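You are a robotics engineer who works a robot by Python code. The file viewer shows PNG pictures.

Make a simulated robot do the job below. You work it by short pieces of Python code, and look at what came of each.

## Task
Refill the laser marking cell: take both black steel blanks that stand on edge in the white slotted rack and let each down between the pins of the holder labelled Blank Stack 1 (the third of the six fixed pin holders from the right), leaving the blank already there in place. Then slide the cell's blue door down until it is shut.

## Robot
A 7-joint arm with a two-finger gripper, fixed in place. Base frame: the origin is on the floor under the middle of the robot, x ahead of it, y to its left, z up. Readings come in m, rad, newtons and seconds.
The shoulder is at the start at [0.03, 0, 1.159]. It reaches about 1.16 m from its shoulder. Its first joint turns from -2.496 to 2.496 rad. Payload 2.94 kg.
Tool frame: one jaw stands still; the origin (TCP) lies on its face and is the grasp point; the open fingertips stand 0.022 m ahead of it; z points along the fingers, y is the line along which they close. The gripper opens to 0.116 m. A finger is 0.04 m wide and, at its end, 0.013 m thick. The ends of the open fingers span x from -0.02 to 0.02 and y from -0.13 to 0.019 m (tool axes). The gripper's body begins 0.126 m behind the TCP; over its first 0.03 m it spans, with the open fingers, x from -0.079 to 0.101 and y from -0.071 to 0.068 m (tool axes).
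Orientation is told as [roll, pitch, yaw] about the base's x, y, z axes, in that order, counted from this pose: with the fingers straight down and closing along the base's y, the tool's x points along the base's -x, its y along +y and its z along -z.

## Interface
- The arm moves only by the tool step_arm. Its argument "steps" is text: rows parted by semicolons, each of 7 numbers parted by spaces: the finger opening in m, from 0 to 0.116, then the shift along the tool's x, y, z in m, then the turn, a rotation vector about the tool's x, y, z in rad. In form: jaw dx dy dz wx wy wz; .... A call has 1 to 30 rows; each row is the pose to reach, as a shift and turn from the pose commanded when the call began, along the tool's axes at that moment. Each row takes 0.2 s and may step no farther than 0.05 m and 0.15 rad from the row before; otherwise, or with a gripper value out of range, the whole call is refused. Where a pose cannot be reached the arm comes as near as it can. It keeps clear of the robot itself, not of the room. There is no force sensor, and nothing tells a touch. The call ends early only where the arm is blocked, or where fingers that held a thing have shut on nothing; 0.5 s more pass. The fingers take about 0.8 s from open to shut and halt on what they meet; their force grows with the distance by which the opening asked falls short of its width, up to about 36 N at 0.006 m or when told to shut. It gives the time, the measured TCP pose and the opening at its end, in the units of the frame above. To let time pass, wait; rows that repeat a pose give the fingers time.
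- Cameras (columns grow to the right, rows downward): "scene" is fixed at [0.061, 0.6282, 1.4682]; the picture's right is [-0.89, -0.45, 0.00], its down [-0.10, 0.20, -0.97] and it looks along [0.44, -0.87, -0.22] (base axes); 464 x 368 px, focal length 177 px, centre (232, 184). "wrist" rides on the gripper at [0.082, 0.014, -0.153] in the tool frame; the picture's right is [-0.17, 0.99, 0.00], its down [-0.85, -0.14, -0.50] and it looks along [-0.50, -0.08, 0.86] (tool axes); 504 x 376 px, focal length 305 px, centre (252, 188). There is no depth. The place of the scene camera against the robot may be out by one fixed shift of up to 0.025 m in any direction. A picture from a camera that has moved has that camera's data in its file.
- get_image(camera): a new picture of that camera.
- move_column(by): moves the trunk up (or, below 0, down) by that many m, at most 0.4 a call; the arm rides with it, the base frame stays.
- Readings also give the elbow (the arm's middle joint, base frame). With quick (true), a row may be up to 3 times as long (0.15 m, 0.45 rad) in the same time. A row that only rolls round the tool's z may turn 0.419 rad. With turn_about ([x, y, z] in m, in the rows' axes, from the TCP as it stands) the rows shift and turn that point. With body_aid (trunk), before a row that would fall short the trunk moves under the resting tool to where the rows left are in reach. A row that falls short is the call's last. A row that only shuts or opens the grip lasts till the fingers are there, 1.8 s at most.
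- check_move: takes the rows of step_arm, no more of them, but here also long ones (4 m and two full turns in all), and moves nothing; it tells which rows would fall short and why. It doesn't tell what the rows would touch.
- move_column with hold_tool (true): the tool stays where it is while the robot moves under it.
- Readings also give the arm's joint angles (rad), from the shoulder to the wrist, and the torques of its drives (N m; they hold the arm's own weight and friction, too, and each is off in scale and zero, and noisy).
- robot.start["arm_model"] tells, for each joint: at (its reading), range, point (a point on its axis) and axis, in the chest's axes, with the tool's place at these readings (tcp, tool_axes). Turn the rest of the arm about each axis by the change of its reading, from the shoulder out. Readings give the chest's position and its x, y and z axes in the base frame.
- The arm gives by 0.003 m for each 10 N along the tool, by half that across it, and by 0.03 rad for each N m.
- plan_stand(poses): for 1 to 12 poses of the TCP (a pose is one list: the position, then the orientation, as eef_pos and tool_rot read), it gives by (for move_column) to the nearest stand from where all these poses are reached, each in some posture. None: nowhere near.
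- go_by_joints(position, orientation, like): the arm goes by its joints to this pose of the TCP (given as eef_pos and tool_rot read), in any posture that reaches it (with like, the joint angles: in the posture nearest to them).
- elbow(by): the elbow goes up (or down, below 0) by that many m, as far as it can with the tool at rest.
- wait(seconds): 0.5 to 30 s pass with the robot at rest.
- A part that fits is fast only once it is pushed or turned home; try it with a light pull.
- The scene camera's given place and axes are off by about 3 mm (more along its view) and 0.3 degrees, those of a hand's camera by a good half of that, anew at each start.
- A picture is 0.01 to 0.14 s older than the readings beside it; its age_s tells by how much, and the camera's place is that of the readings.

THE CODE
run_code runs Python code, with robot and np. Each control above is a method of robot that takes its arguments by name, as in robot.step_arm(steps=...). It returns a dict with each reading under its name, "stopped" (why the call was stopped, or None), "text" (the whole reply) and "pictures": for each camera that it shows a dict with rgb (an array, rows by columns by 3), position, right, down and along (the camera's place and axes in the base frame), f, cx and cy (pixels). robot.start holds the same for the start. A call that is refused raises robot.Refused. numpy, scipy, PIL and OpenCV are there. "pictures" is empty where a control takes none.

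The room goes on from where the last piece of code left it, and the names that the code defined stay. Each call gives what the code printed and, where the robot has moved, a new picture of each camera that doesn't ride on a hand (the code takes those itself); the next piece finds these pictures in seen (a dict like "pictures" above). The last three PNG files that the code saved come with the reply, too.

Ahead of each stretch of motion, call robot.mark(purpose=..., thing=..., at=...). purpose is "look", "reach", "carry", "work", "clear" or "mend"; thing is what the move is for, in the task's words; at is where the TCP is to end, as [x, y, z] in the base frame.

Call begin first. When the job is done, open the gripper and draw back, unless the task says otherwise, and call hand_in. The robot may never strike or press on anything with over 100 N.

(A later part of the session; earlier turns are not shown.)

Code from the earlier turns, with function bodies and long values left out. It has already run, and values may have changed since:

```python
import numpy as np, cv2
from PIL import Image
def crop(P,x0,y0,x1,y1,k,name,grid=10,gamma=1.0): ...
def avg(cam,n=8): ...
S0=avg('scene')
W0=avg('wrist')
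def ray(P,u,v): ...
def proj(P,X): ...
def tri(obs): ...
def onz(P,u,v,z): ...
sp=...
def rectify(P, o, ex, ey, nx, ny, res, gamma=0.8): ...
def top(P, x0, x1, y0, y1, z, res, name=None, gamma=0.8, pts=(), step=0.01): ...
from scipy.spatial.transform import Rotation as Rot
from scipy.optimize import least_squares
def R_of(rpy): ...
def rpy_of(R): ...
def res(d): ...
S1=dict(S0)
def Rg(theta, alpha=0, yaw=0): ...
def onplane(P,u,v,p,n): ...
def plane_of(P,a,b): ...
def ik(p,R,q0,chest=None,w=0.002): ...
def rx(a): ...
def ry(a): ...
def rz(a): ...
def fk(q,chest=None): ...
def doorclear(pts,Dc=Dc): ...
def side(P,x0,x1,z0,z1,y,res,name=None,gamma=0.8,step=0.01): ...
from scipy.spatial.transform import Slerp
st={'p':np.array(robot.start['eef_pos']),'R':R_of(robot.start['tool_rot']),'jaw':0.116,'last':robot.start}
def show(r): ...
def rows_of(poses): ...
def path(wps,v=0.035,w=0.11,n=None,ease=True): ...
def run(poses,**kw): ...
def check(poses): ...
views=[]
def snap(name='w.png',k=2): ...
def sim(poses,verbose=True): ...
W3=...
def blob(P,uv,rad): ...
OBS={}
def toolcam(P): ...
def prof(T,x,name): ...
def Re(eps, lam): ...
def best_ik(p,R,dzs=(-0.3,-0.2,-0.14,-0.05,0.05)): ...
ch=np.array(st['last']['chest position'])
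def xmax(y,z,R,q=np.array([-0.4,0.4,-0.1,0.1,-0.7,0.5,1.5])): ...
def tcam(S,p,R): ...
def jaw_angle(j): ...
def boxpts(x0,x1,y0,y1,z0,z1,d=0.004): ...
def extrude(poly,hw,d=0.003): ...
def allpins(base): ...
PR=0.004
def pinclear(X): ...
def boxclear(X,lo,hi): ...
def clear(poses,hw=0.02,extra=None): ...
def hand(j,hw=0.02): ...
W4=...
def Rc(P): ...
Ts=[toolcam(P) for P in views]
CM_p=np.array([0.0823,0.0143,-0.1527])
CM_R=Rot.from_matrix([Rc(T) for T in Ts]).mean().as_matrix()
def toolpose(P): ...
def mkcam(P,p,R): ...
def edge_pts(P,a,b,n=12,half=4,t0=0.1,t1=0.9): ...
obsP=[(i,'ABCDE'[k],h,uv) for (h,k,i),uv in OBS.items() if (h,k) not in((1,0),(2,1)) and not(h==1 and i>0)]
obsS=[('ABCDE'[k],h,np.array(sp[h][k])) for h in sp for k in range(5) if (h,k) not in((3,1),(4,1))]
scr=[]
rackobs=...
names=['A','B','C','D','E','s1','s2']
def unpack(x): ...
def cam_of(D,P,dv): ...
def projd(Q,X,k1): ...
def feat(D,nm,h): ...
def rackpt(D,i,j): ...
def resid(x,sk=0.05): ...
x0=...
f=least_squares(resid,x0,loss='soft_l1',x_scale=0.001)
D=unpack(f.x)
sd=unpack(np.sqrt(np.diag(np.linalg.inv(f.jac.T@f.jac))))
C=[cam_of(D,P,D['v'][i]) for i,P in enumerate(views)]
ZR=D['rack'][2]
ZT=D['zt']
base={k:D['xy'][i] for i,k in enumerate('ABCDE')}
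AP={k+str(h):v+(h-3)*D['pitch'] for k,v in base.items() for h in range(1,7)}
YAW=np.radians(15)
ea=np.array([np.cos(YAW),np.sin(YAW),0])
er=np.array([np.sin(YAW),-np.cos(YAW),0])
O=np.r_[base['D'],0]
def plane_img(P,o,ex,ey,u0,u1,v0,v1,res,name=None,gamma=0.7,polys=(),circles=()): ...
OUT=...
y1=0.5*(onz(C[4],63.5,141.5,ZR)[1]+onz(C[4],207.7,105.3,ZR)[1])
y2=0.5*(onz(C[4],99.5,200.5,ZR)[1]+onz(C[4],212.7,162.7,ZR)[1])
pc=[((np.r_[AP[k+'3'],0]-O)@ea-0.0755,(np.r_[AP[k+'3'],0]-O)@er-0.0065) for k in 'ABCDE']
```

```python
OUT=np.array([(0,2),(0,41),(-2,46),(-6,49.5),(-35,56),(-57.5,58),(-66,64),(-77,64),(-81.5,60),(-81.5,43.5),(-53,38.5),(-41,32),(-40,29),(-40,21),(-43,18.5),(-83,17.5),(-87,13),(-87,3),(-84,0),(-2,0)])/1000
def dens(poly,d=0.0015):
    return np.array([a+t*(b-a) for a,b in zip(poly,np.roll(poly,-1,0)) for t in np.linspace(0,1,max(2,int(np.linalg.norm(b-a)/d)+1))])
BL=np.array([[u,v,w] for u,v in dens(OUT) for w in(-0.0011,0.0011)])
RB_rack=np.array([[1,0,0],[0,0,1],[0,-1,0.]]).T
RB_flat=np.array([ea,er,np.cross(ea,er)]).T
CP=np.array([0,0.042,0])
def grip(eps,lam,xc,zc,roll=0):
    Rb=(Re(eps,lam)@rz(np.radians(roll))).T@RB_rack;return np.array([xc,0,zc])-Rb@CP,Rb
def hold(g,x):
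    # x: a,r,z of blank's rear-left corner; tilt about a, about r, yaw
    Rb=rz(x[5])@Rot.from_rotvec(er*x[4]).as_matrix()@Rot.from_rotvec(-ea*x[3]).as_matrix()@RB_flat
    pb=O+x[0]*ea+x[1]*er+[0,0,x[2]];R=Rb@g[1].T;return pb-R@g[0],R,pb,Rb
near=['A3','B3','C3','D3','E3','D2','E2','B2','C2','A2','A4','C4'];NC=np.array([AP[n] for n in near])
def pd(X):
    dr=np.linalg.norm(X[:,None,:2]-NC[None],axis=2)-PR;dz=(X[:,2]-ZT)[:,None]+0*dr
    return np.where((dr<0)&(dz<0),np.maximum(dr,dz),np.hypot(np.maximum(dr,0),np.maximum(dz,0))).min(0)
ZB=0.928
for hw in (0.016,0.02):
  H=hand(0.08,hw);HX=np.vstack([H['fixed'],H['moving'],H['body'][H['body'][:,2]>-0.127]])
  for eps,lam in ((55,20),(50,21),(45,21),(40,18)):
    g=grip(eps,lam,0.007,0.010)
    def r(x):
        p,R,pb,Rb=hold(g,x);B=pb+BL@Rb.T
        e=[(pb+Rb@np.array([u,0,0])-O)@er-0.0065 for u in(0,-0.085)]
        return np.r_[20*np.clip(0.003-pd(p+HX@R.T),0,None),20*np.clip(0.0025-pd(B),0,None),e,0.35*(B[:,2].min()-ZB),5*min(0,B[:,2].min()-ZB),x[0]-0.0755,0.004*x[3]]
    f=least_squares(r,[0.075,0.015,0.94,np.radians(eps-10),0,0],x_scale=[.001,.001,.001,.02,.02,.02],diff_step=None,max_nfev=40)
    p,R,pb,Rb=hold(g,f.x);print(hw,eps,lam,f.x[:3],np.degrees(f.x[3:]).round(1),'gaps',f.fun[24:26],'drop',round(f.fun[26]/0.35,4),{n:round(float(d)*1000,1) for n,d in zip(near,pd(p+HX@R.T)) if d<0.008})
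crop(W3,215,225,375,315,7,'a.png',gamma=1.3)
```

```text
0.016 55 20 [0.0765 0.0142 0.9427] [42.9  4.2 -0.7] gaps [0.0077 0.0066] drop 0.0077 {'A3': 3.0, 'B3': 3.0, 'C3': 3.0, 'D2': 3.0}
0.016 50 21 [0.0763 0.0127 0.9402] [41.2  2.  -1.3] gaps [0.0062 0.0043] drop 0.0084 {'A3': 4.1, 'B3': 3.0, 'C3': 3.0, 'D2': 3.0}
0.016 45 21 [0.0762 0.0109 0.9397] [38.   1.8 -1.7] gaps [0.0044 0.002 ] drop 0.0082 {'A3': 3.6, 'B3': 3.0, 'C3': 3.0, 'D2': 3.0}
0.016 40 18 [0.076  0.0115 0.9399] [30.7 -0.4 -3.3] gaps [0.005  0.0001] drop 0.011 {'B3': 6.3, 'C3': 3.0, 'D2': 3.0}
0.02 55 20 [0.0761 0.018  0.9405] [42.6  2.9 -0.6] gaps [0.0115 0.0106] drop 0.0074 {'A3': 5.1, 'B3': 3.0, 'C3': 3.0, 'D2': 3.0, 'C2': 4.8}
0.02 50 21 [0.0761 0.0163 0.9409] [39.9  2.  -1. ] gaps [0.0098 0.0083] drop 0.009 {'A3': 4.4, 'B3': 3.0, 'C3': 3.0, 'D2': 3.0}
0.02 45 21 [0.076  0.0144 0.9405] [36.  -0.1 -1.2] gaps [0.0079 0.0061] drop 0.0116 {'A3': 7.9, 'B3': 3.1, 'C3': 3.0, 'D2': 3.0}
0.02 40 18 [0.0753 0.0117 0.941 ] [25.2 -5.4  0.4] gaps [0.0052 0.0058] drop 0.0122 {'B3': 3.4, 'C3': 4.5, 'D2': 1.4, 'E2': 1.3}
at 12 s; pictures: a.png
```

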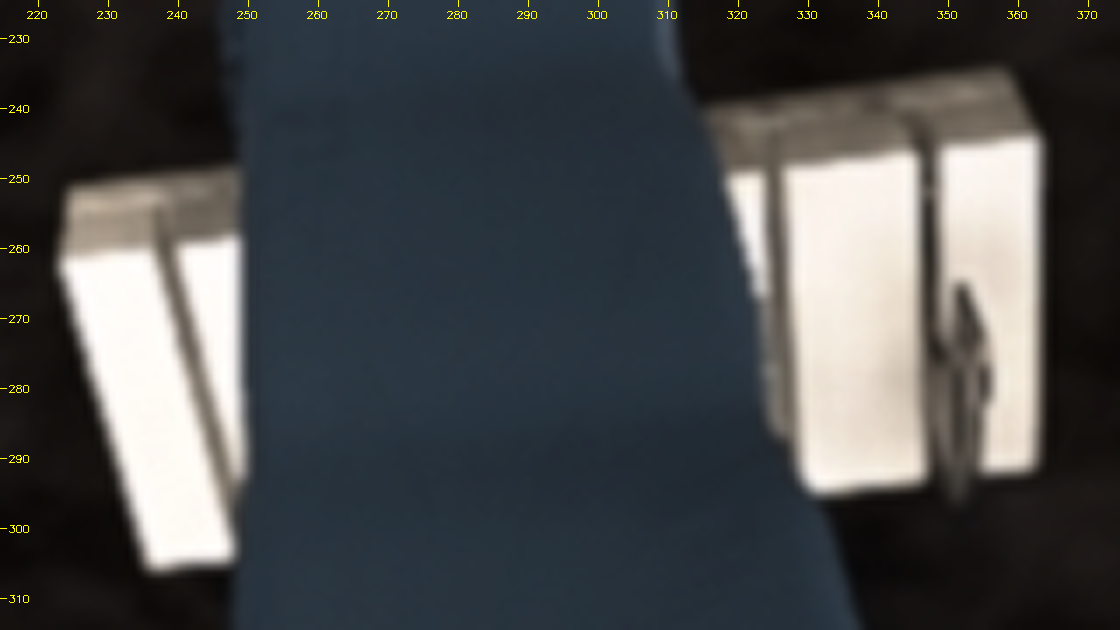

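```python
from scipy.spatial import cKDTree
def cpose(c,eps,lam,xc,zc,j):
    R=Re(eps,lam);return np.array(c)-R@np.array([xc,0,zc]),R,j
def comp(pose,e=None):
    e=SAG if e is None else e
    return pose[0]-e[:3],Rot.from_rotvec(-e[3:]).as_matrix()@pose[1],pose[2]
def uncomp(pose,e=None): return comp(pose,-(SAG if e is None else e))
def sag_now(Q): return np.r_[Q['tcp']-st['p'],Rot.from_matrix(Q['R']@st['R'].T).as_rotvec()]
SAG=sag_now(C[4]);print(SAG)
def rackcheck(ps,blanks):
    for i,ps_ in enumerate(ps):
        p,R,j=uncomp(ps_);H=hand(j);o=[]
        for n in('fixed','moving','cam'):
            X=p+H[n]@R.T;o.append('%s rack %.1f table %.1f blank %s'%(n,1000*boxclear(X,[0.7035,0.0025,0.9],[0.8135,0.2331,ZR]),1000*(X[:,2].min()-0.9),[round(1000*float(cKDTree(b).query(X)[0].min()),1) for b in blanks]))
        print(i,' | '.join(o))
B1=np.array([0.801,y1,0.908])+BL@RB_rack.T;B2=np.array([0.801,y2,0.908])+BL@RB_rack.T
P1=cpose([0.8075,y1,0.950],70,23.5,0.004,0.018,0.116)
ps=path([comp(cpose([0.810,y1+0.01,0.985],69,24.5,0.004,0.018,0.116)),comp(P1)],v=0.018)
sim(ps);rackcheck(ps,[B1,B2]);check(ps)
def slide(y,x0,x1,e0,e1,l0,l1,n=10,dy=-0.002):
    out=[]
    for t in np.arange(1,n+1)/n:
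        s=t*t*(3-2*t)*0.6+0.4*t
        out.append(comp(cpose([x0+(x1-x0)*s,y+dy*s,0.950],e0+(e1-e0)*s,l0+(l1-l0)*s,0.004+0.003*s,0.018-0.008*s**2,0.116-0.026*s**1.5)))
    return out
ps2=slide(y1,0.8075,0.745,70,50,23.5,21)
rackcheck(ps2,[B2]);check(ps+ps2);clear(ps2)
q=np.array(st['last']['joint angles'])
for p,R,j in ps+ps2: q,e=ik(p,R,q,ch)
print(q,e);pts=fk(q,ch)[2];print(pts[6:]);print([round(boxclear(x[None],[0.62,0.445,0.9],[0.82,0.7,1.125]),3) for x in pts[6:]])
```

```text
[-0.0029  0.0004 -0.0011  0.0003  0.006  -0.0011]
door clearance arm axis 0.259 box 0.345 ik err 0.0 q [-0.2003  0.5028 -0.1837 -0.0284 -0.4807  0.5164  2.0296]
0 fixed rack 73.5 table 98.9 blank [52.3, 89.7] | moving rack 41.4 table 63.6 blank [24.3, 60.9] | cam rack 213.6 table 195.4 blank [183.5, 231.2]
1 fixed rack 64.4 table 90.1 blank [43.5, 80.7] | moving rack 36.4 table 57.0 blank [23.8, 58.1] | cam rack 206.7 table 192.9 blank [175.6, 222.6]
2 fixed rack 53.0 table 78.8 blank [32.9, 70.6] | moving rack 29.4 table 47.9 blank [23.9, 55.1] | cam rack 196.8 table 186.9 blank [164.9, 211.9]
3 fixed rack 41.3 table 67.1 blank [22.8, 61.7] | moving rack 20.5 table 37.3 blank [22.8, 52.4] | cam rack 185.4 table 177.2 blank [153.5, 201.3]
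4 fixed rack 29.4 table 55.2 blank [13.7, 54.4] | moving rack 12.4 table 26.1 blank [21.8, 50.4] | cam rack 173.6 table 166.7 blank [141.9, 191.0]
5 fixed rack 19.6 table 45.4 blank [8.6, 49.8] | moving rack 10.9 table 16.7 blank [21.5, 48.6] | cam rack 163.9 table 157.5 blank [132.5, 183.0]
6 fixed rack 15.3 table 41.1 blank [6.2, 48.4] | moving rack 11.0 table 12.4 blank [22.2, 46.9] | cam rack 159.5 table 153.2 blank [128.4, 179.6]
every row is in reach
0 fixed rack 15.1 table 40.8 blank [47.7] | moving rack 14.2 table 12.6 blank [48.3] | cam rack 159.0 table 150.6 blank [180.6]
1 fixed rack 14.7 table 40.4 blank [47.0] | moving rack 18.4 table 12.8 blank [50.4] | cam rack 158.0 table 146.5 blank [182.2]
2 fixed rack 14.0 table 39.8 blank [46.5] | moving rack 23.2 table 12.8 blank [53.0] | cam rack 156.7 table 141.1 blank [184.0]
3 fixed rack 13.2 table 39.0 blank [46.0] | moving rack 28.0 table 12.7 blank [55.8] | cam rack 155.0 table 134.7 blank [185.8]
4 fixed rack 12.2 table 37.9 blank [45.4] | moving rack 32.4 table 12.4 blank [58.5] | cam rack 152.9 table 127.6 blank [187.7]
5 fixed rack 11.0 table 36.8 blank [44.8] | moving rack 36.4 table 12.1 blank [60.9] | cam rack 150.5 table 120.1 blank [189.6]
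6 fixed rack 9.9 table 35.6 blank [44.0] | moving rack 39.6 table 11.7 blank [63.0] | cam rack 148.0 table 112.8 blank [191.2]
7 fixed rack 8.8 table 34.6 blank [43.2] | moving rack 42.2 table 11.5 blank [64.5] | cam rack 145.8 table 106.2 blank [192.6]
8 fixed rack 7.9 table 33.7 blank [42.4] | moving rack 43.9 table 11.3 blank [65.6] | cam rack 144.0 table 100.8 blank [193.7]
9 fixed rack 7.3 table 33.1 blank [41.8] | moving rack 44.8 table 11.2 blank [66.3] | cam rack 142.9 table 97.2 blank [194.3]
every row is in reach
{'fixed-rack': (0.0084, 9), 'moving-rack': (0.0078, 0)}
[-0.4717  0.504  -0.1054  0.0126 -0.7608  0.5575  2.0751] 1.1611053836258275e-06
[[0.3328 0.195  1.2145]
 [0.3855 0.2378 1.2167]
 [0.4383 0.2807 1.2181]
 [0.4911 0.3236 1.2186]
 [0.5376 0.3614 1.219 ]
 [0.5984 0.3784 1.1937]
 [0.6488 0.3644 1.1502]
 [0.6706 0.3284 1.1074]
 [0.7443 0.2067 0.9627]]
[np.float64(0.391), np.float64(0.326), np.float64(0.262), np.float64(0.2), np.float64(0.15), np.float64(0.098), np.float64(0.084), np.float64(0.117), np.float64(0.238)]
at 12 s; pictures: scene
```

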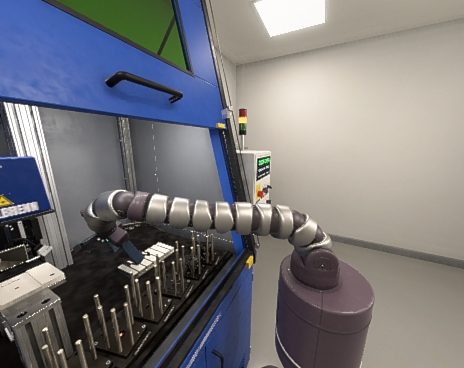

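```python
run(ps);W5=snap('w1.png');C5=cam_of(D,W5,np.zeros(6));print(sag_now(C5))
def overlay(Q,polys,name,box=(0,0,504,376),k=3,gamma=0.6,pts=()):
    x0,y0,x1,y1_=box;im=Q['rgb'][y0:y1_,x0:x1];im=(255*(im/255.)**gamma).astype(np.uint8);im=np.ascontiguousarray(cv2.resize(im,None,fx=k,fy=k,interpolation=cv2.INTER_CUBIC))
    for X in polys:
        uv=(proj(Q,X)-[x0,y0]+0.5)*k-0.5;cv2.polylines(im,[(uv*16).round().astype(np.int32)],True,(0,255,0),1,cv2.LINE_AA,4)
    for X in pts:
        uv=(proj(Q,X)-[x0,y0]+0.5)*k-0.5;cv2.circle(im,tuple(int(v) for v in uv),2,(255,0,0),-1)
    Image.fromarray(im).save(name)
O3=np.c_[OUT,np.zeros(len(OUT))]
RK=np.array([rackpt(D,*ij) for ij in((0,0),(1,0),(1,1),(0,1))])
overlay(C5,[np.array([0.801,y1,0.908])+O3@RB_rack.T,np.array([0.801,y2,0.908])+O3@RB_rack.T,RK,C5['tcp']+np.array([[.0155,0,.022],[-.0155,0,.022],[-.0155,0,-.03],[.0155,0,-.03]])@C5['R'].T],'a.png',(0,60,330,376),4)
```

```text
t 14.3 stopped None pos [0.801  0.2096 0.9701] err [-0.0022 -0.0003  0.0022] rot err [-0.0016 -0.0013  0.0034] jaw 0.1157
  q [-0.295, 0.463, -0.119, 0.035, -0.459, 0.469, 2.056] tq [0.48, -20.92, 0.37, -5.81, -1.47, -0.25, -0.05] chest [0.0029, 0.0013, 1.1024]
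[-0.0034 -0.0001  0.0015 -0.0022 -0.0003  0.0045]
at 14 s; pictures: scene, w1.png, a.png
```

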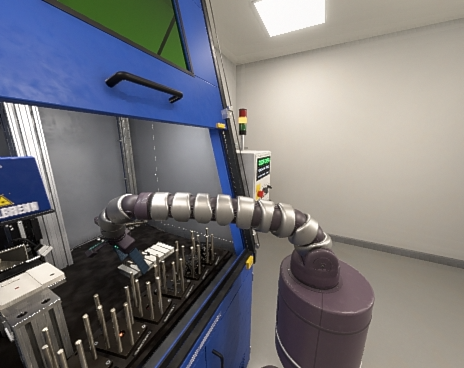

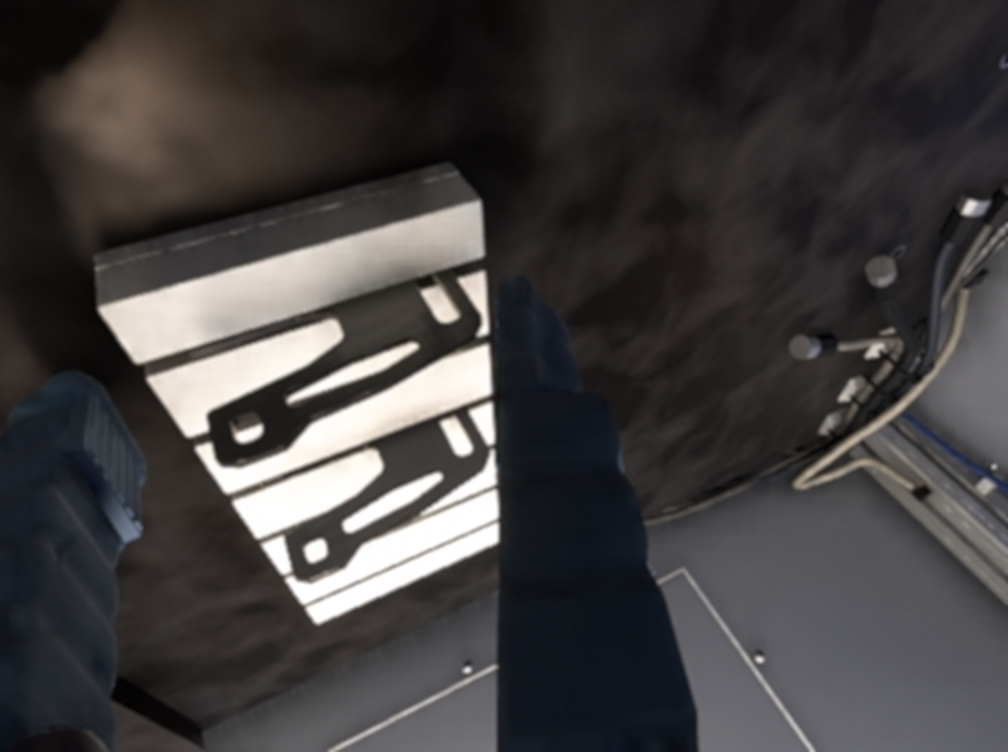

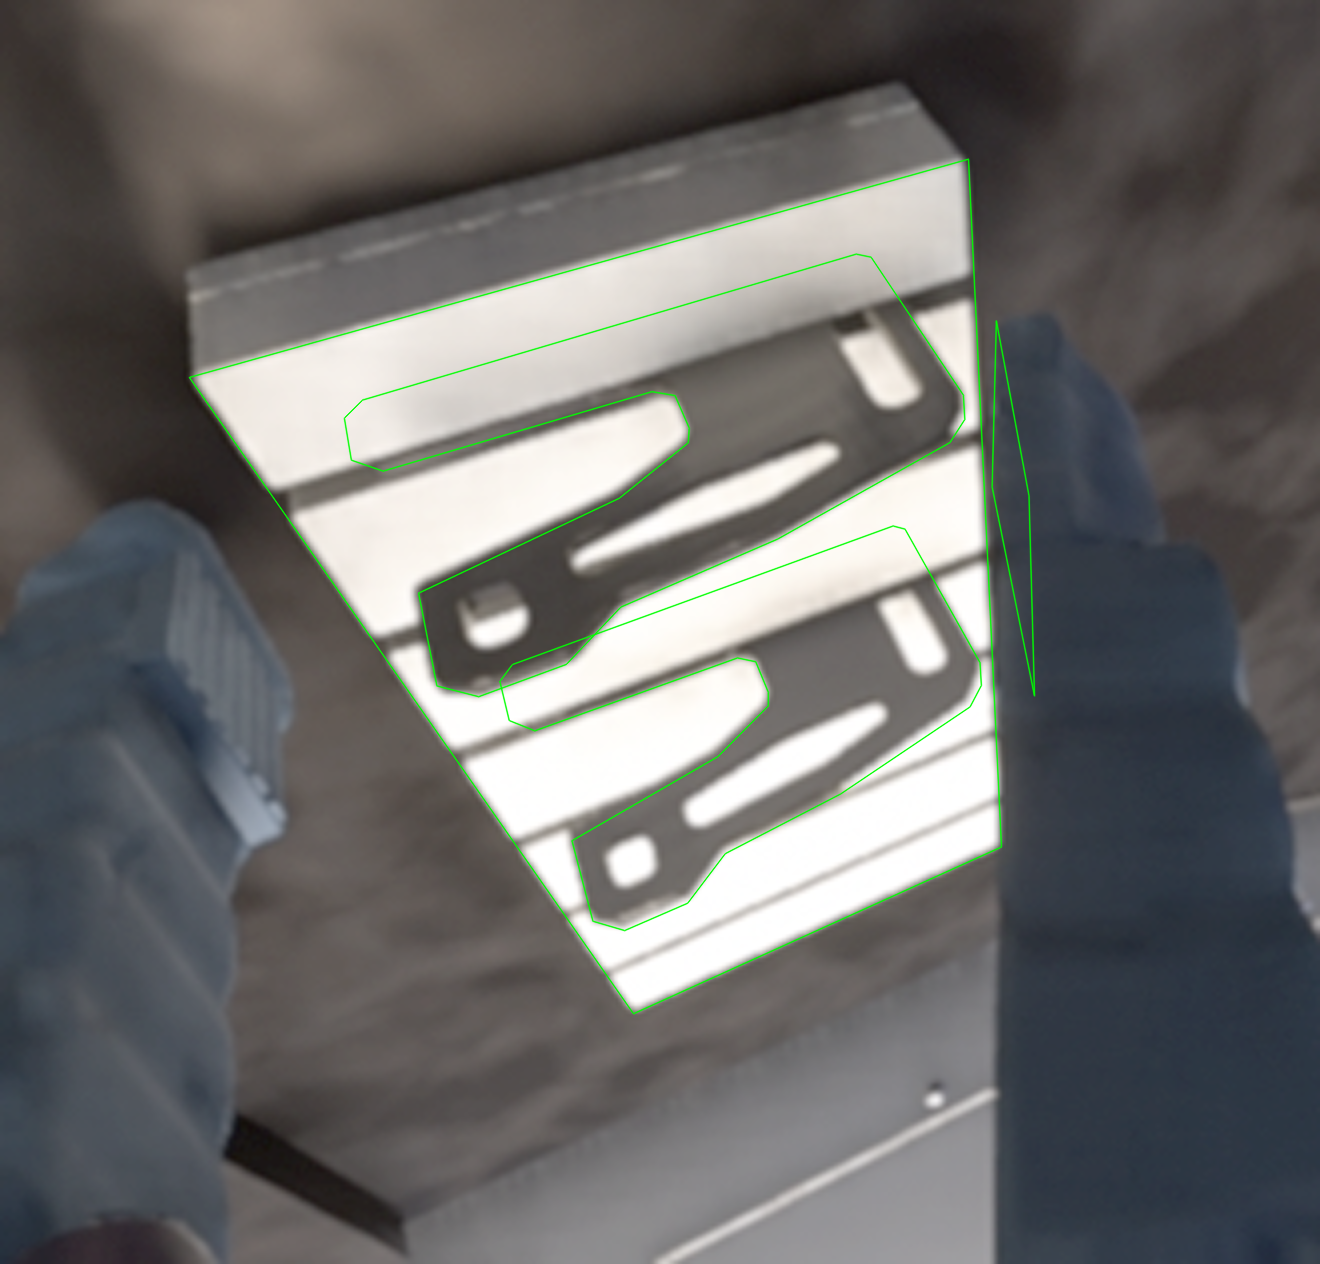

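```python
SAG=np.array([-0.0025,0,0.0005,-0.001,0.003,0.001])
ps2=slide(y1,0.8075,0.746,70,49,23.5,21)
r=robot.check_move(steps=rows_of(ps2));print(r['text'])
robot.mark(purpose='work',thing='first steel blank, drawn along its slot into the grip',at=[round(float(v),3) for v in ps2[-1][0]])
if 'every row' in r['text']:
    run(ps2);W6=snap('w1.png');C6=cam_of(D,W6,np.zeros(6));print(sag_now(C6))
    PAD=np.array([[.0155,0,.022],[-.0155,0,.022],[-.0155,0,-.03],[.0155,0,-.03]])
    overlay(C6,[np.array([0.746,y1,0.908])+O3@RB_rack.T,np.array([0.801,y2,0.908])+O3@RB_rack.T,RK,C6['tcp']+PAD@C6['R'].T],'a.png',(30,60,380,376),4)
```

```text
every row is in reach
t 17.0 stopped None pos [0.7425 0.2061 0.9629] err [-0.0024 -0.0012  0.0018] rot err [-0.0044  0.0011 -0.0006] jaw 0.0888
  q [-0.37, 0.506, -0.18, 0.007, -0.768, 0.576, 2.093] tq [-0.04, -20.86, -0.07, -5.19, -2.51, 0.21, -0.07] chest [0.0028, 0.0016, 1.1024]
[-0.0022 -0.0009  0.0012 -0.004   0.002  -0.0012]
at 17 s; pictures: scene, w1.png, a.png
```

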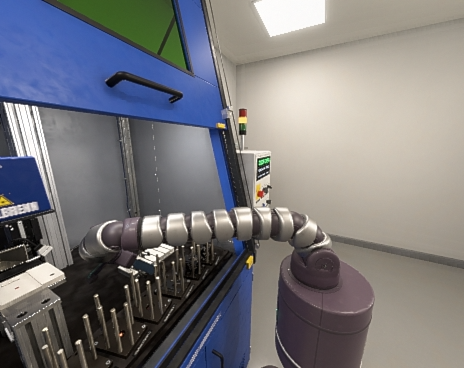

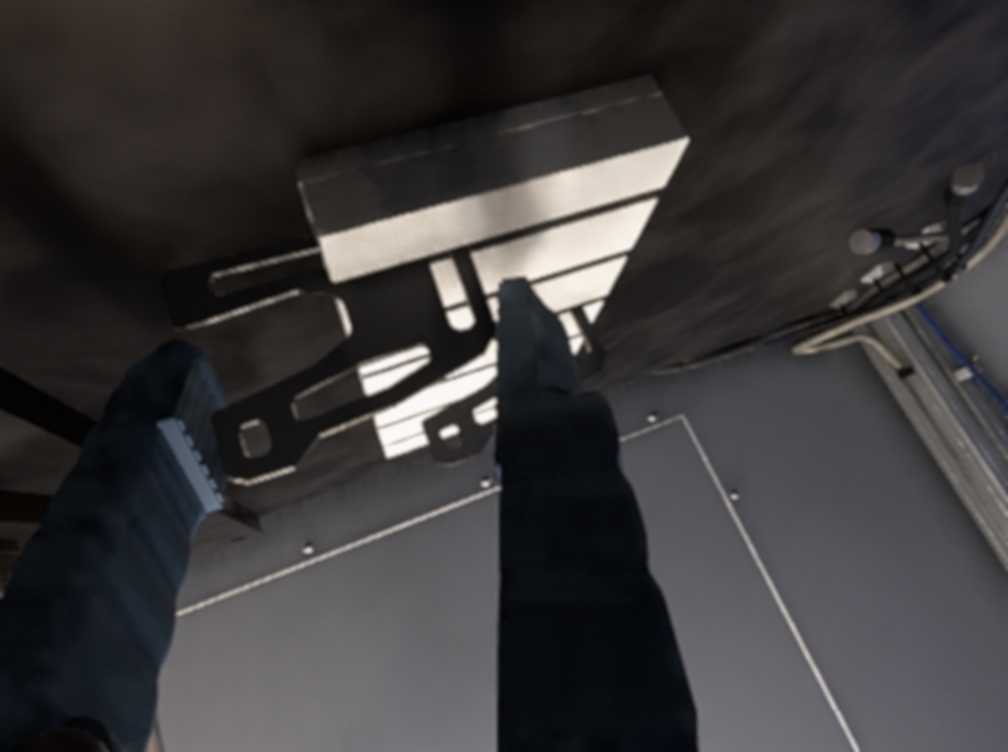

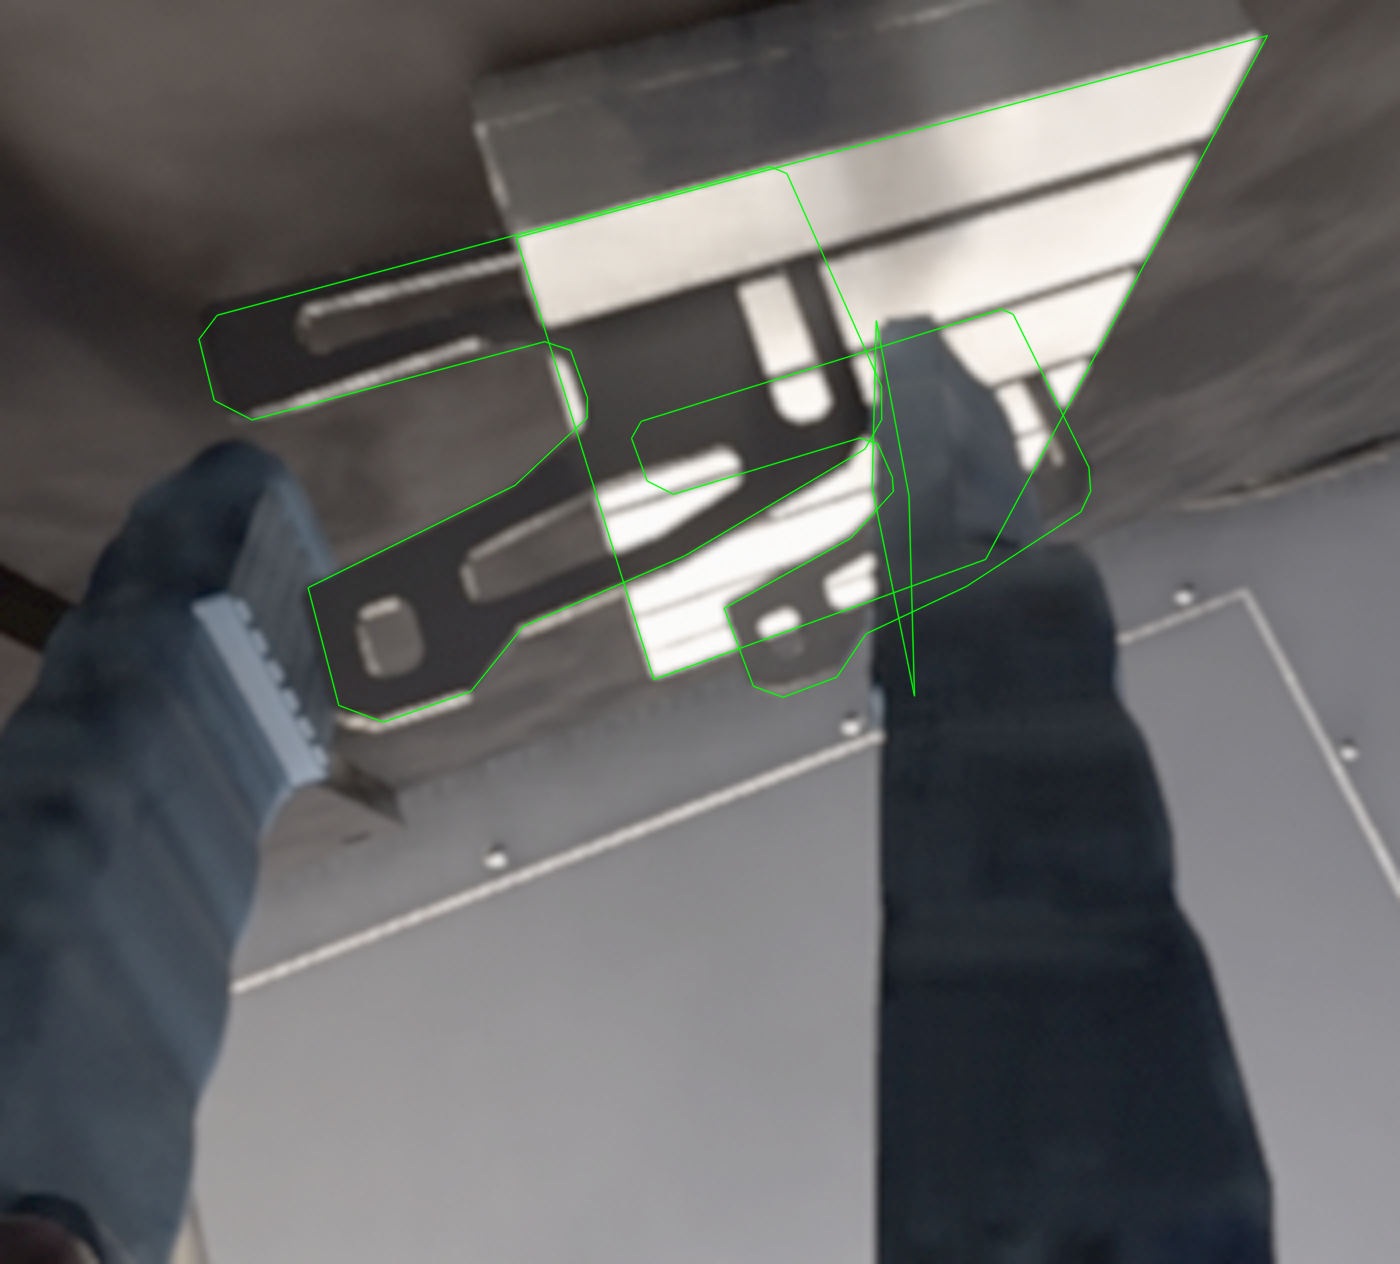

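```python
for X in ([0.7445,y1-0.001,0.950],[0.663,y1-0.001,0.9515],[0.663,y1-0.001,0.968]): print(C6['R'].T@(np.array(X)-C6['tcp']))
robot.mark(purpose='reach',thing='first steel blank',at=[round(float(v),3) for v in st['p']])
run([(st['p'],st['R'],j) for j in (0.083,0.078,0.074)]);W7=snap('w1.png');C7=cam_of(D,W7,np.zeros(6));print(sag_now(C7))
overlay(C7,[np.array([0.746,y1,0.908])+O3@RB_rack.T,RK],'a.png',(30,60,330,300),4,gamma=0.5)
```

```text
[ 0.009  -0.0014  0.0086]
[ 0.0078 -0.0771 -0.0216]
[-0.0031 -0.0726 -0.0332]
t 18.6 stopped None pos [0.7426 0.2061 0.9627] err [-0.0023 -0.0012  0.0016] rot err [-0.0014  0.0011 -0.0006] jaw 0.0815
  q [-0.368, 0.504, -0.182, 0.009, -0.761, 0.574, 2.096] tq [1.57, -21.96, 1.62, -5.54, -2.97, 1.02, -0.03] chest [0.0028, 0.0018, 1.1024]
[-0.0028 -0.0011  0.0006 -0.0015  0.0009 -0.0012]
at 19 s; pictures: scene, w1.png, a.png
```

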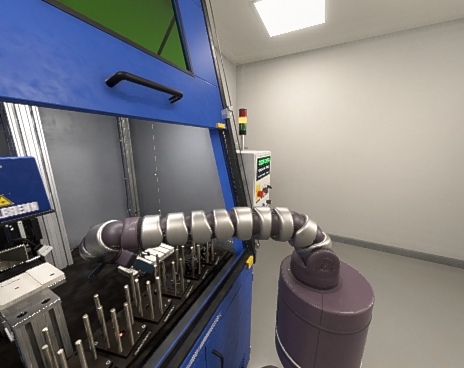

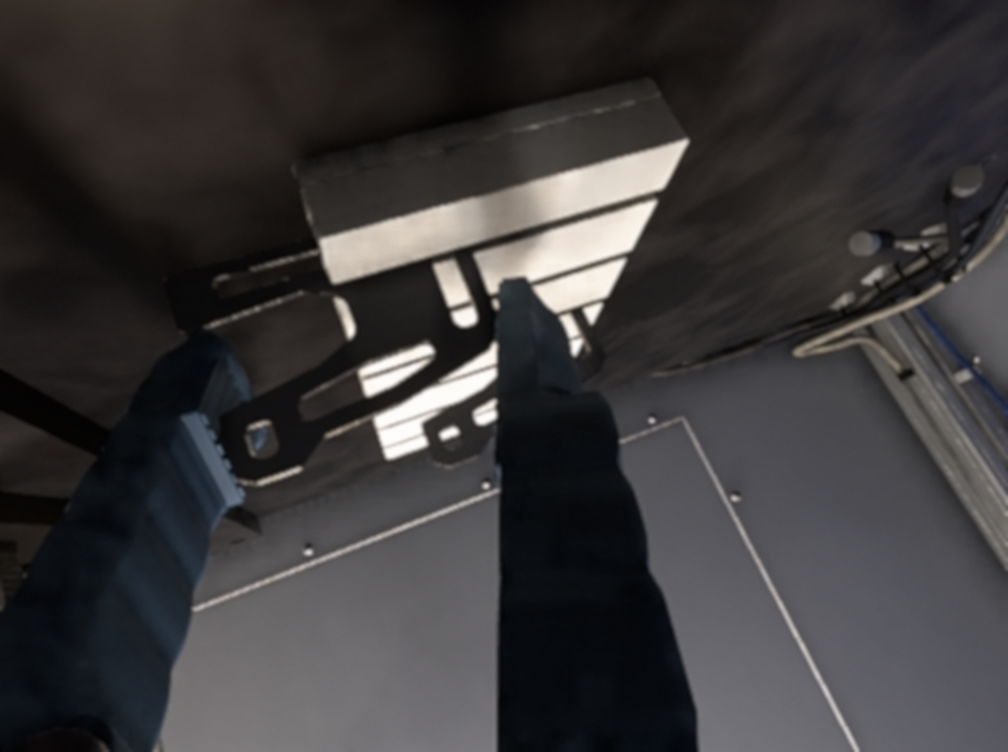

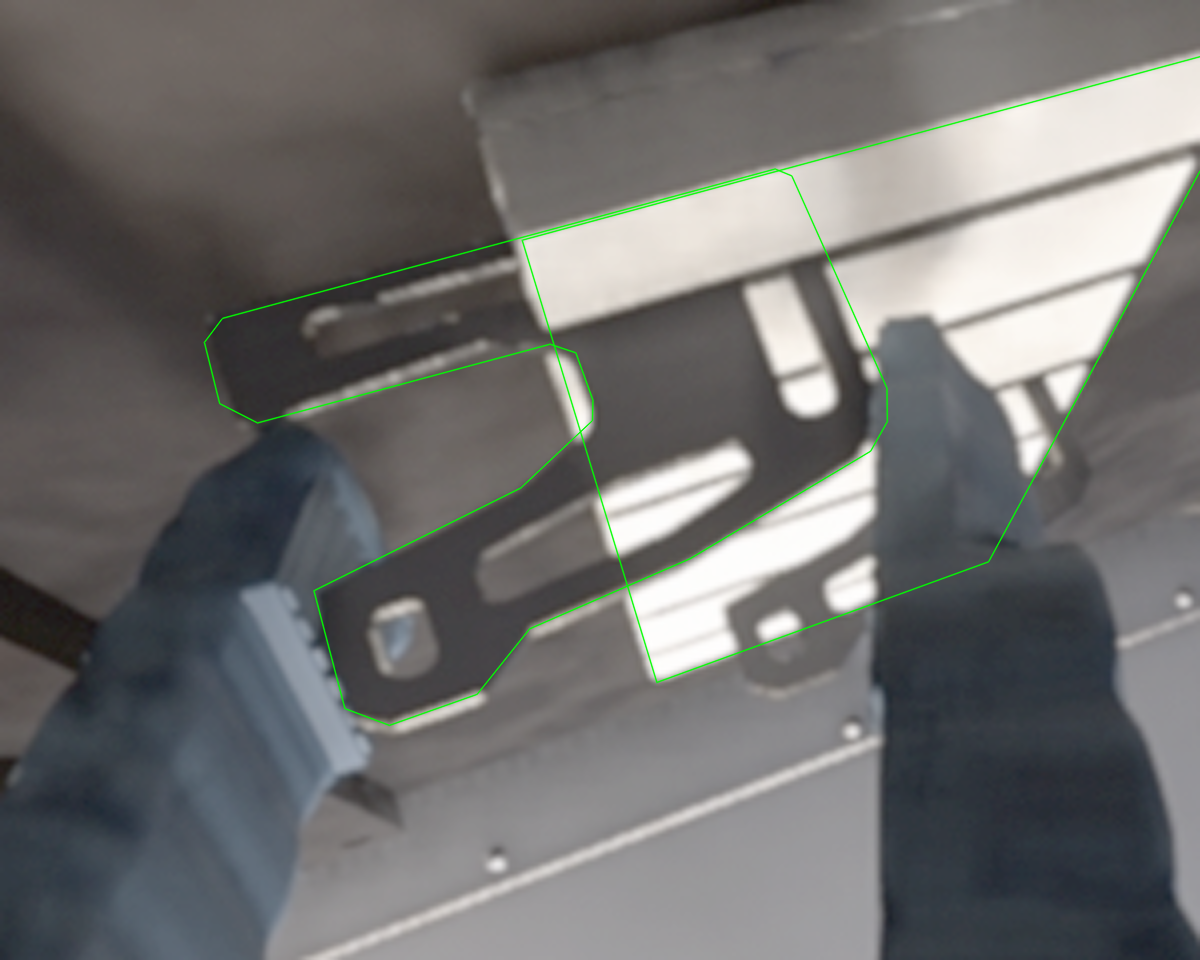

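```python
robot.mark(purpose='carry',thing='first steel blank, to Blank Stack 1',at=[0.555,0.197,0.98])
run(path([(st['p']+[-0.012,0,0.035],st['R'],0.074)],v=0.016));W8=snap('w1.png');C8=cam_of(D,W8,np.zeros(6));print(sag_now(C8))
g=(C7['R'].T@(np.array([0.746,y1,0.908])-C7['tcp']),C7['R'].T@RB_rack)
def held(Q,g,X=O3): return Q['tcp']+(g[0]+X@g[1].T)@Q['R'].T
overlay(C8,[held(C8,g),RK],'a.png',(30,60,330,300),4,gamma=0.5)
```

```text
t 19.8 stopped None pos [0.7315 0.2052 0.999 ] err [-0.0014 -0.0021  0.0029] rot err [-0.0014  0.0026 -0.0029] jaw 0.081
  q [-0.358, 0.466, -0.194, 0.038, -0.714, 0.574, 2.112] tq [-0.06, -22.66, 0.22, -2.34, -2.56, -0.13, -0.03] chest [0.0027, 0.0016, 1.1024]
[-0.0025 -0.0015  0.0016 -0.002   0.0034 -0.0019]
at 20 s; pictures: scene, w1.png, a.png
```

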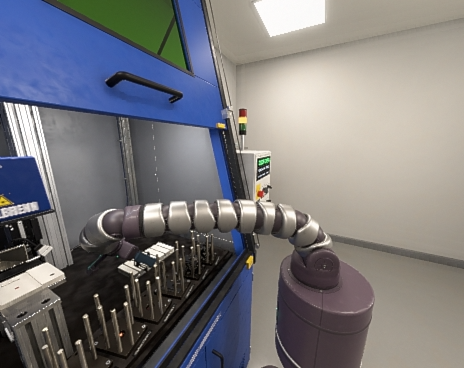

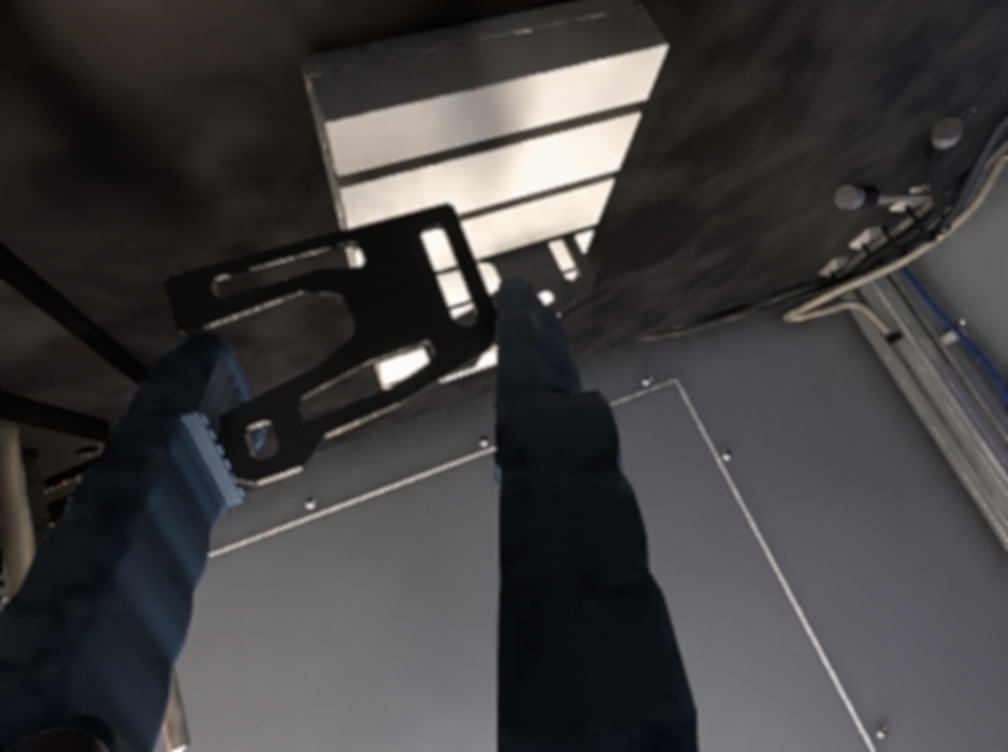

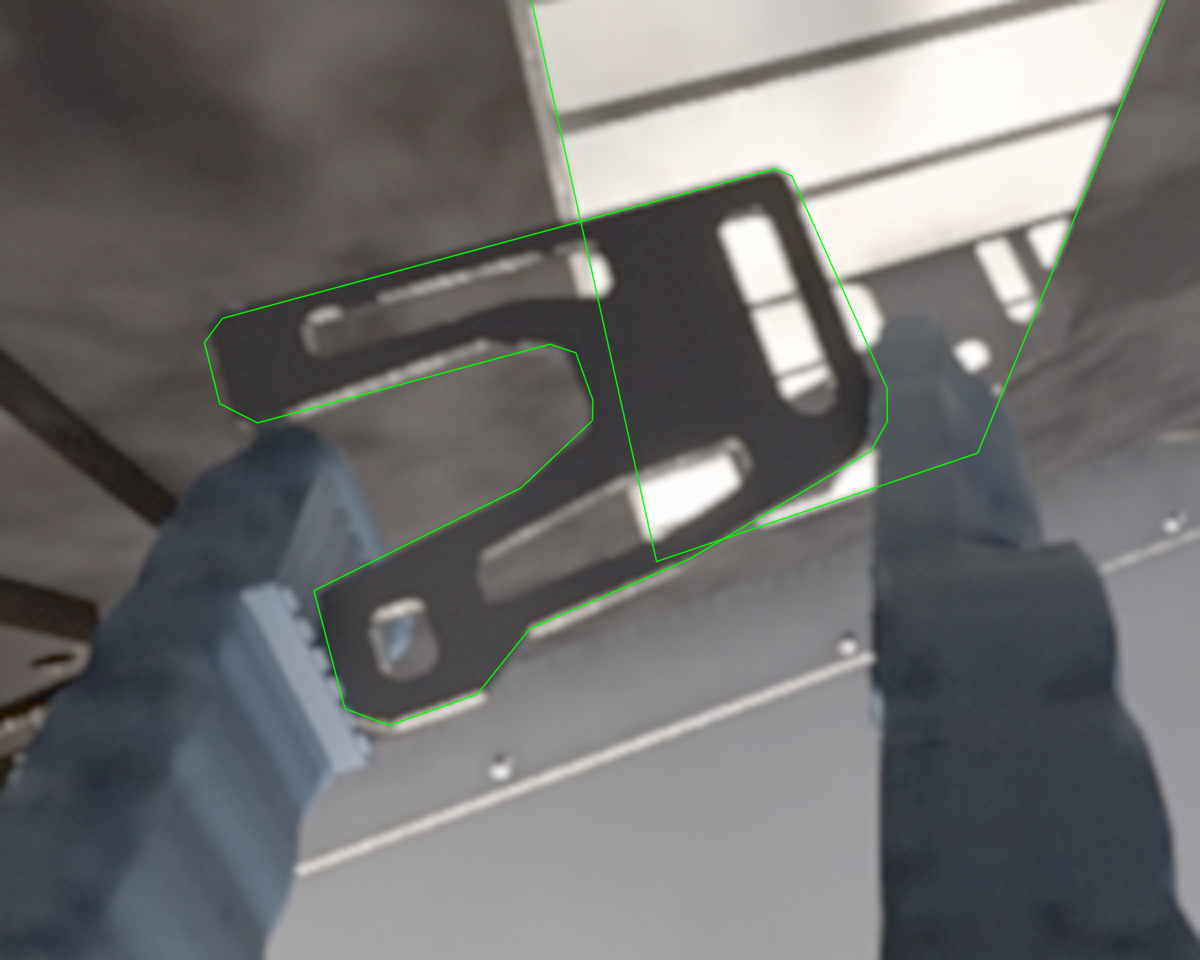

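```python
g=(g[0]+np.array([0.0,0.0003,0.0003]),g[1])
print('contact in tool',g[0]+g[1]@CP)
def solve_hold(g,hw=0.019,m=0.003,x0=None):
    Hs=[hand(0.079,hw),hand(0.088,hw)];H=Hs[0];HX=np.vstack([H['fixed'],H['moving'],Hs[1]['moving'],H['body'][H['body'][:,2]>-0.127]])
    def r(x):
        p,R,pb,Rb=hold(g,x);B=pb+BL@Rb.T
        e=[(pb+Rb@np.array([u,0,0])-O)@er-0.0065 for u in(0,-0.085)]
        return np.r_[20*np.clip(m-pd(p+HX@R.T),0,None),20*np.clip(0.0025-pd(B),0,None),e,0.35*(B[:,2].min()-ZB),5*min(0,B[:,2].min()-ZB),x[0]-0.0755,0.004*x[3]]
    fs=[least_squares(r,[0.075,0.015,0.94,np.radians(b),np.radians(c),0],x_scale=[.001,.001,.001,.02,.02,.02],max_nfev=50) for b,c in x0 or ((36,1),(40,3))]
    f=min(fs,key=lambda f:f.cost)
    p,R,pb,Rb=hold(g,f.x);print(f.x[:3],np.degrees(f.x[3:]).round(1),'gaps',f.fun[24:26],'drop',round(f.fun[26]/0.35,4))
    report(p,R,g,hw);return f.x
def report(p,R,g,hw=0.019,j=0.079):
    H=hand(j,hw)
    if g is not None: H['blank']=g[0]+BL@g[1].T
    for n,X in H.items():
        X=p+X@R.T;print('  ',n,'low z %.4f'%X[:,2].min(),{k:round(float(d)*1000,1) for k,d in zip(near,pd(X)) if d<0.012})
xh=solve_hold(g)
pf,Rf,_,_=hold(g,xh);print(pf,np.degrees(rpy_of(Rf)))
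ph=pf+[0,0,0.142]
sl=Slerp([0,1],Rot.from_matrix([st['R'],Rf]))
SAG=np.array([-0.002,-0.0005,0.0005,0,0.003,0])
ps=path([([0.705,0.205,1.09],sl(0.35).as_matrix(),0.074),([0.66,0.203,1.135],sl(0.62).as_matrix(),0.074),comp((ph,Rf,0.074))],v=0.03,w=0.09)
print(len(ps));o=sim(ps);clear([uncomp(p) for p in ps],extra=g[0]+BL@g[1].T);check(ps)
```

```text
contact in tool [0.0094 0.0013 0.0086]
[0.0764 0.0141 0.9421] [43.6  2.6 -1.5] gaps [0.0076 0.0055] drop 0.0094
   fixed low z 0.9556 {'A3': 3.0, 'B3': 3.0}
   moving low z 0.9235 {'C3': 3.8}
   body low z 1.0607 {'D2': 6.8}
   cam low z 1.1082 {}
   box low z 1.1119 {}
   blank low z 0.9374 {'A3': 11.9, 'B3': 2.3, 'C3': 2.3, 'D3': 7.4, 'E3': 8.3}
[0.5556 0.1949 0.9774] [ 23.6306   5.3793 -76.3845]
13
door clearance arm axis 0.087 box 0.179 ik err 0.0 q [-0.2233  0.0851 -0.1148  0.4419  0.4152  0.2401  1.4224]
{'moving-pin': (0.0148, 'C3', 12), 'blank-pin': (0.0207, 'C3', 12), 'blank-rack': (0.027, 0)}
every row is in reach
at 20 s; pictures: scene
```

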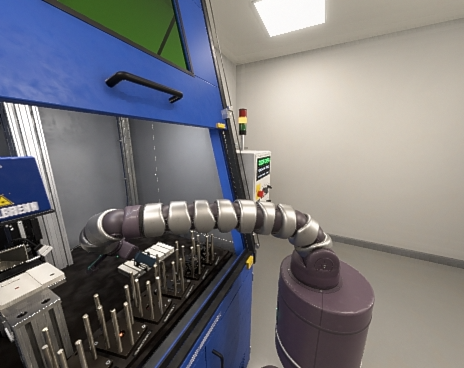

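```python
def solve_hold(g,hw=0.019,m=0.003,x0=None):
    Hs=[hand(0.079,hw),hand(0.088,hw)];H=Hs[0];HX=np.vstack([H['fixed'],H['moving'],Hs[1]['moving'],H['body'][H['body'][:,2]>-0.127]])
    def r(x):
        p,R,pb,Rb=hold(g,x);B=pb+BL@Rb.T;X=p+HX@R.T
        e=[(pb+Rb@np.array([u,0,0])-O)@er-0.0065 for u in(0,-0.085)]
        return np.r_[20*np.clip(m-pd(X),0,None),20*np.clip(0.0025-pd(B),0,None),e,0.25*(B[:,2].min()-ZB),5*min(0,B[:,2].min()-ZB),x[0]-0.0755,0.006*x[3],20*min(0,X[:,2].min()-ZB-0.002),0.2*(B[:,2].mean()-ZB)]
    fs=[least_squares(r,[0.075,0.015,0.94,np.radians(b),np.radians(c),0],x_scale=[.001,.001,.001,.02,.02,.02],max_nfev=50) for b,c in x0 or ((36,3),(40,6))]
    f=min(fs,key=lambda f:f.cost)
    p,R,pb,Rb=hold(g,f.x);print(f.x[:3],np.degrees(f.x[3:]).round(1),'gaps',f.fun[24:26],'drop',round(f.fun[26]/0.25,4))
    report(p,R,g,hw);return f.x
xh=solve_hold(g)
pf,Rf,_,_=hold(g,xh);print(pf,np.degrees(rpy_of(Rf)))
ph=pf+[0,0,0.139]
sl=Slerp([0,1],Rot.from_matrix([st['R'],Rf]))
ps=path([([0.705,0.205,1.085],sl(0.3).as_matrix(),0.074),([0.655,0.203,1.125],sl(0.58).as_matrix(),0.074),comp((ph,Rf,0.074))],v=0.03,w=0.09)
print(len(ps));o=sim(ps);print(o[:,0]);clear([uncomp(p) for p in ps],extra=g[0]+BL@g[1].T)
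```

```text
[0.0759 0.0068 0.9904] [15.9 11.8 -0.6] gaps [ 0.0003 -0.0006] drop 0.0442
   fixed low z 0.9765 {'A3': 3.3, 'B3': 1.7, 'E2': 6.7, 'B2': 2.1}
   moving low z 0.9355 {'C3': -1.9, 'D3': 11.9, 'D2': -3.6, 'C2': -2.0}
   body low z 1.0362 {'C2': -2.5}
   cam low z 1.1145 {}
   box low z 1.0568 {}
   blank low z 0.9722 {'A3': 5.4, 'B3': 3.2, 'C3': 3.8, 'D3': 1.7, 'E3': 2.0}
[0.5559 0.1902 1.0019] [ 34.9026  32.3091 -68.2314]
19
door clearance arm axis 0.095 box 0.2 ik err 0.0 q [-0.072   0.0818  0.186   0.4932  0.6371  0.205   0.8029]
[0.2722 0.243  0.2111 0.1838 0.1612 0.1418 0.1252 0.1115 0.1017 0.0963 0.0954 0.0977 0.1024 0.1093 0.1183 0.1294 0.1426 0.1546 0.1603]
{'moving-pin': (0.0182, 'B3', 11), 'blank-pin': (0.0212, 'B3', 10), 'blank-rack': (0.0246, 0)}
at 20 s; pictures: none, as the robot has not moved
```

```python
def scan(g,betas,pitches,hw=0.019,m=0.003,zb=None):
    zb=ZB if zb is None else zb
    Hs=[hand(0.079,hw),hand(0.088,hw)];H=Hs[0];FX=np.vstack([H['fixed'],H['moving'],Hs[1]['moving']]);BX=H['body'][H['body'][:,2]>-0.127];out={}
    for b in betas:
        for c in pitches:
            x=np.array([0.0755,0.015,0.95,np.radians(b),np.radians(c),0]);p,R,pb,Rb=hold(g,x)
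            x[2]+=max(zb+0.002-(p+FX@R.T)[:,2].min(),zb+0.001-(pb+BL@Rb.T)[:,2].min(),ZT+0.001-(p+BX@R.T)[:,2].min())
            def r(y):
                x[[0,1,5]]=y;p,R,pb,Rb=hold(g,x);B=pb+BL@Rb.T;X=p+FX@R.T
                e=[(pb+Rb@np.array([u,0,0])-O)@er-0.0065 for u in(0,-0.085)]
                return np.r_[10*np.clip(m-pd(X),0,None),10*np.clip(0.0025-pd(B),0,None),e,x[0]-0.0755]
            f=least_squares(r,[0.0755,0.018,0],x_scale=[.001,.001,.02],max_nfev=20);x[[0,1,5]]=f.x;p,R,pb,Rb=hold(g,x)
            d=pd(p+FX@R.T);B=pb+BL@Rb.T;out[(b,c)]=x.copy()
            print(b,c,x[:3],'yaw %.1f'%np.degrees(x[5]),'gaps',f.fun[24:26],'drop %.4f'%(B[:,2].min()-zb),'blank %.1f'%(1000*pd(B).min()),'body %.1f'%(1000*pd(p+BX@R.T).min()),{k:round(float(v)*1000,1) for k,v in zip(near,d) if v<0.008})
    return out
sc=scan(g,(36,39,42),(0,3,6))
```

```text
36 0 [0.0756 0.0122 0.9521] yaw 0.6 gaps [0.0057 0.0066] drop 0.0233 blank 2.1 body 5.2 {'B3': 3.0, 'C3': 2.9, 'D2': 4.0}
36 3 [0.076  0.0121 0.9571] yaw 0.8 gaps [0.0056 0.0068] drop 0.0238 blank 2.2 body 3.2 {'A3': 8.0, 'B3': 2.9, 'C3': 2.9, 'D2': 7.0}
36 6 [0.0762 0.0121 0.9627] yaw 0.8 gaps [0.0056 0.0067] drop 0.0250 blank 2.4 body 3.8 {'A3': 4.6, 'B3': 2.9, 'C3': 2.9, 'D2': 3.3}
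39 0 [0.0758 0.0129 0.9494] yaw -0.2 gaps [0.0064 0.0061] drop 0.0205 blank 2.1 body 9.8 {'B3': 2.9, 'C3': 2.9}
39 3 [0.0762 0.0129 0.9543] yaw -0.1 gaps [0.0064 0.0062] drop 0.0211 blank 2.2 body 10.7 {'A3': 6.9, 'B3': 2.9, 'C3': 3.0}
39 6 [0.0765 0.0128 0.9592] yaw -0.1 gaps [0.0063 0.0062] drop 0.0216 blank 2.4 body 10.9 {'A3': 3.4, 'B3': 2.9, 'C3': 2.9, 'D2': 6.9}
42 0 [0.076  0.0137 0.9466] yaw -1.1 gaps [0.0072 0.0055] drop 0.0178 blank 2.2 body 11.0 {'B3': 2.9, 'C3': 2.9}
42 3 [0.0764 0.0137 0.9515] yaw -1.0 gaps [0.0072 0.0057] drop 0.0183 blank 2.3 body 12.6 {'A3': 5.9, 'B3': 2.9, 'C3': 2.9}
42 6 [0.0768 0.0136 0.9564] yaw -0.7 gaps [0.0071 0.006 ] drop 0.0188 blank 2.4 body 14.1 {'A3': 2.8, 'B3': 2.8, 'C3': 3.3}
at 20 s; pictures: none, as the robot has not moved
```

```python
xh=np.array([0.0759,0.0125,0.951,np.radians(39),np.radians(1),np.radians(-0.15)])
pf,Rf,_,_=hold(g,xh);print(pf,np.degrees(rpy_of(Rf)))
ph=pf+[0,0,0.132]
sl=Slerp([0,1],Rot.from_matrix([st['R'],Rf]))
ps=path([([0.705,0.205,1.09],sl(0.33).as_matrix(),0.074),([0.655,0.203,1.128],sl(0.6).as_matrix(),0.074),comp((ph,Rf,0.074))],v=0.03,w=0.09)
o=sim(ps);clear([uncomp(p) for p in ps],extra=g[0]+BL@g[1].T)
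def pincirc(n,z=None,rad=0.004):
    t=np.linspace(0,2*np.pi,24,endpoint=False);return np.c_[AP[n][0]+rad*np.cos(t),AP[n][1]+rad*np.sin(t),0*t+(ZT if z is None else z)]
FLAT=O+0.0755*ea+0.0065*er+[0,0,ZB]+O3@RB_flat.T
if o[:,0].min()>0.08:
    run(ps);W9=snap('w1.png');C9=cam_of(D,W9,np.zeros(6));print(sag_now(C9))
    overlay(C9,[held(C9,g),FLAT]+[pincirc(n) for n in AP if n[1] in '234'],'a.png',(0,0,340,300),4,gamma=0.6)
```

```text
[0.5573 0.194  0.9831] [ 21.9925   9.973  -75.1481]
door clearance arm axis 0.087 box 0.188 ik err 0.0 q [-0.1874  0.0957 -0.0748  0.4346  0.4478  0.2546  1.3316]
{'fixed-pin': (0.0373, 'B3', 13), 'moving-pin': (0.0114, 'A3', 11), 'blank-pin': (0.0215, 'C3', 13), 'blank-rack': (0.0273, 0)}
t 23.2 stopped None pos [0.5578 0.1924 1.1161] err [-0.0015 -0.0021  0.0015] rot err [ 0.0009  0.0031 -0.0004] jaw 0.081
  q [-0.4, 0.089, 0.168, 0.435, -0.232, 0.246, 1.731] tq [0.95, -13.39, -2.34, -7.23, 0.21, -0.59, 0.05] chest [0.0016, 0.001, 1.1042]
[-0.002  -0.0023  0.0001  0.0001  0.0014 -0.0006]
at 23 s; pictures: scene, w1.png, a.png
```

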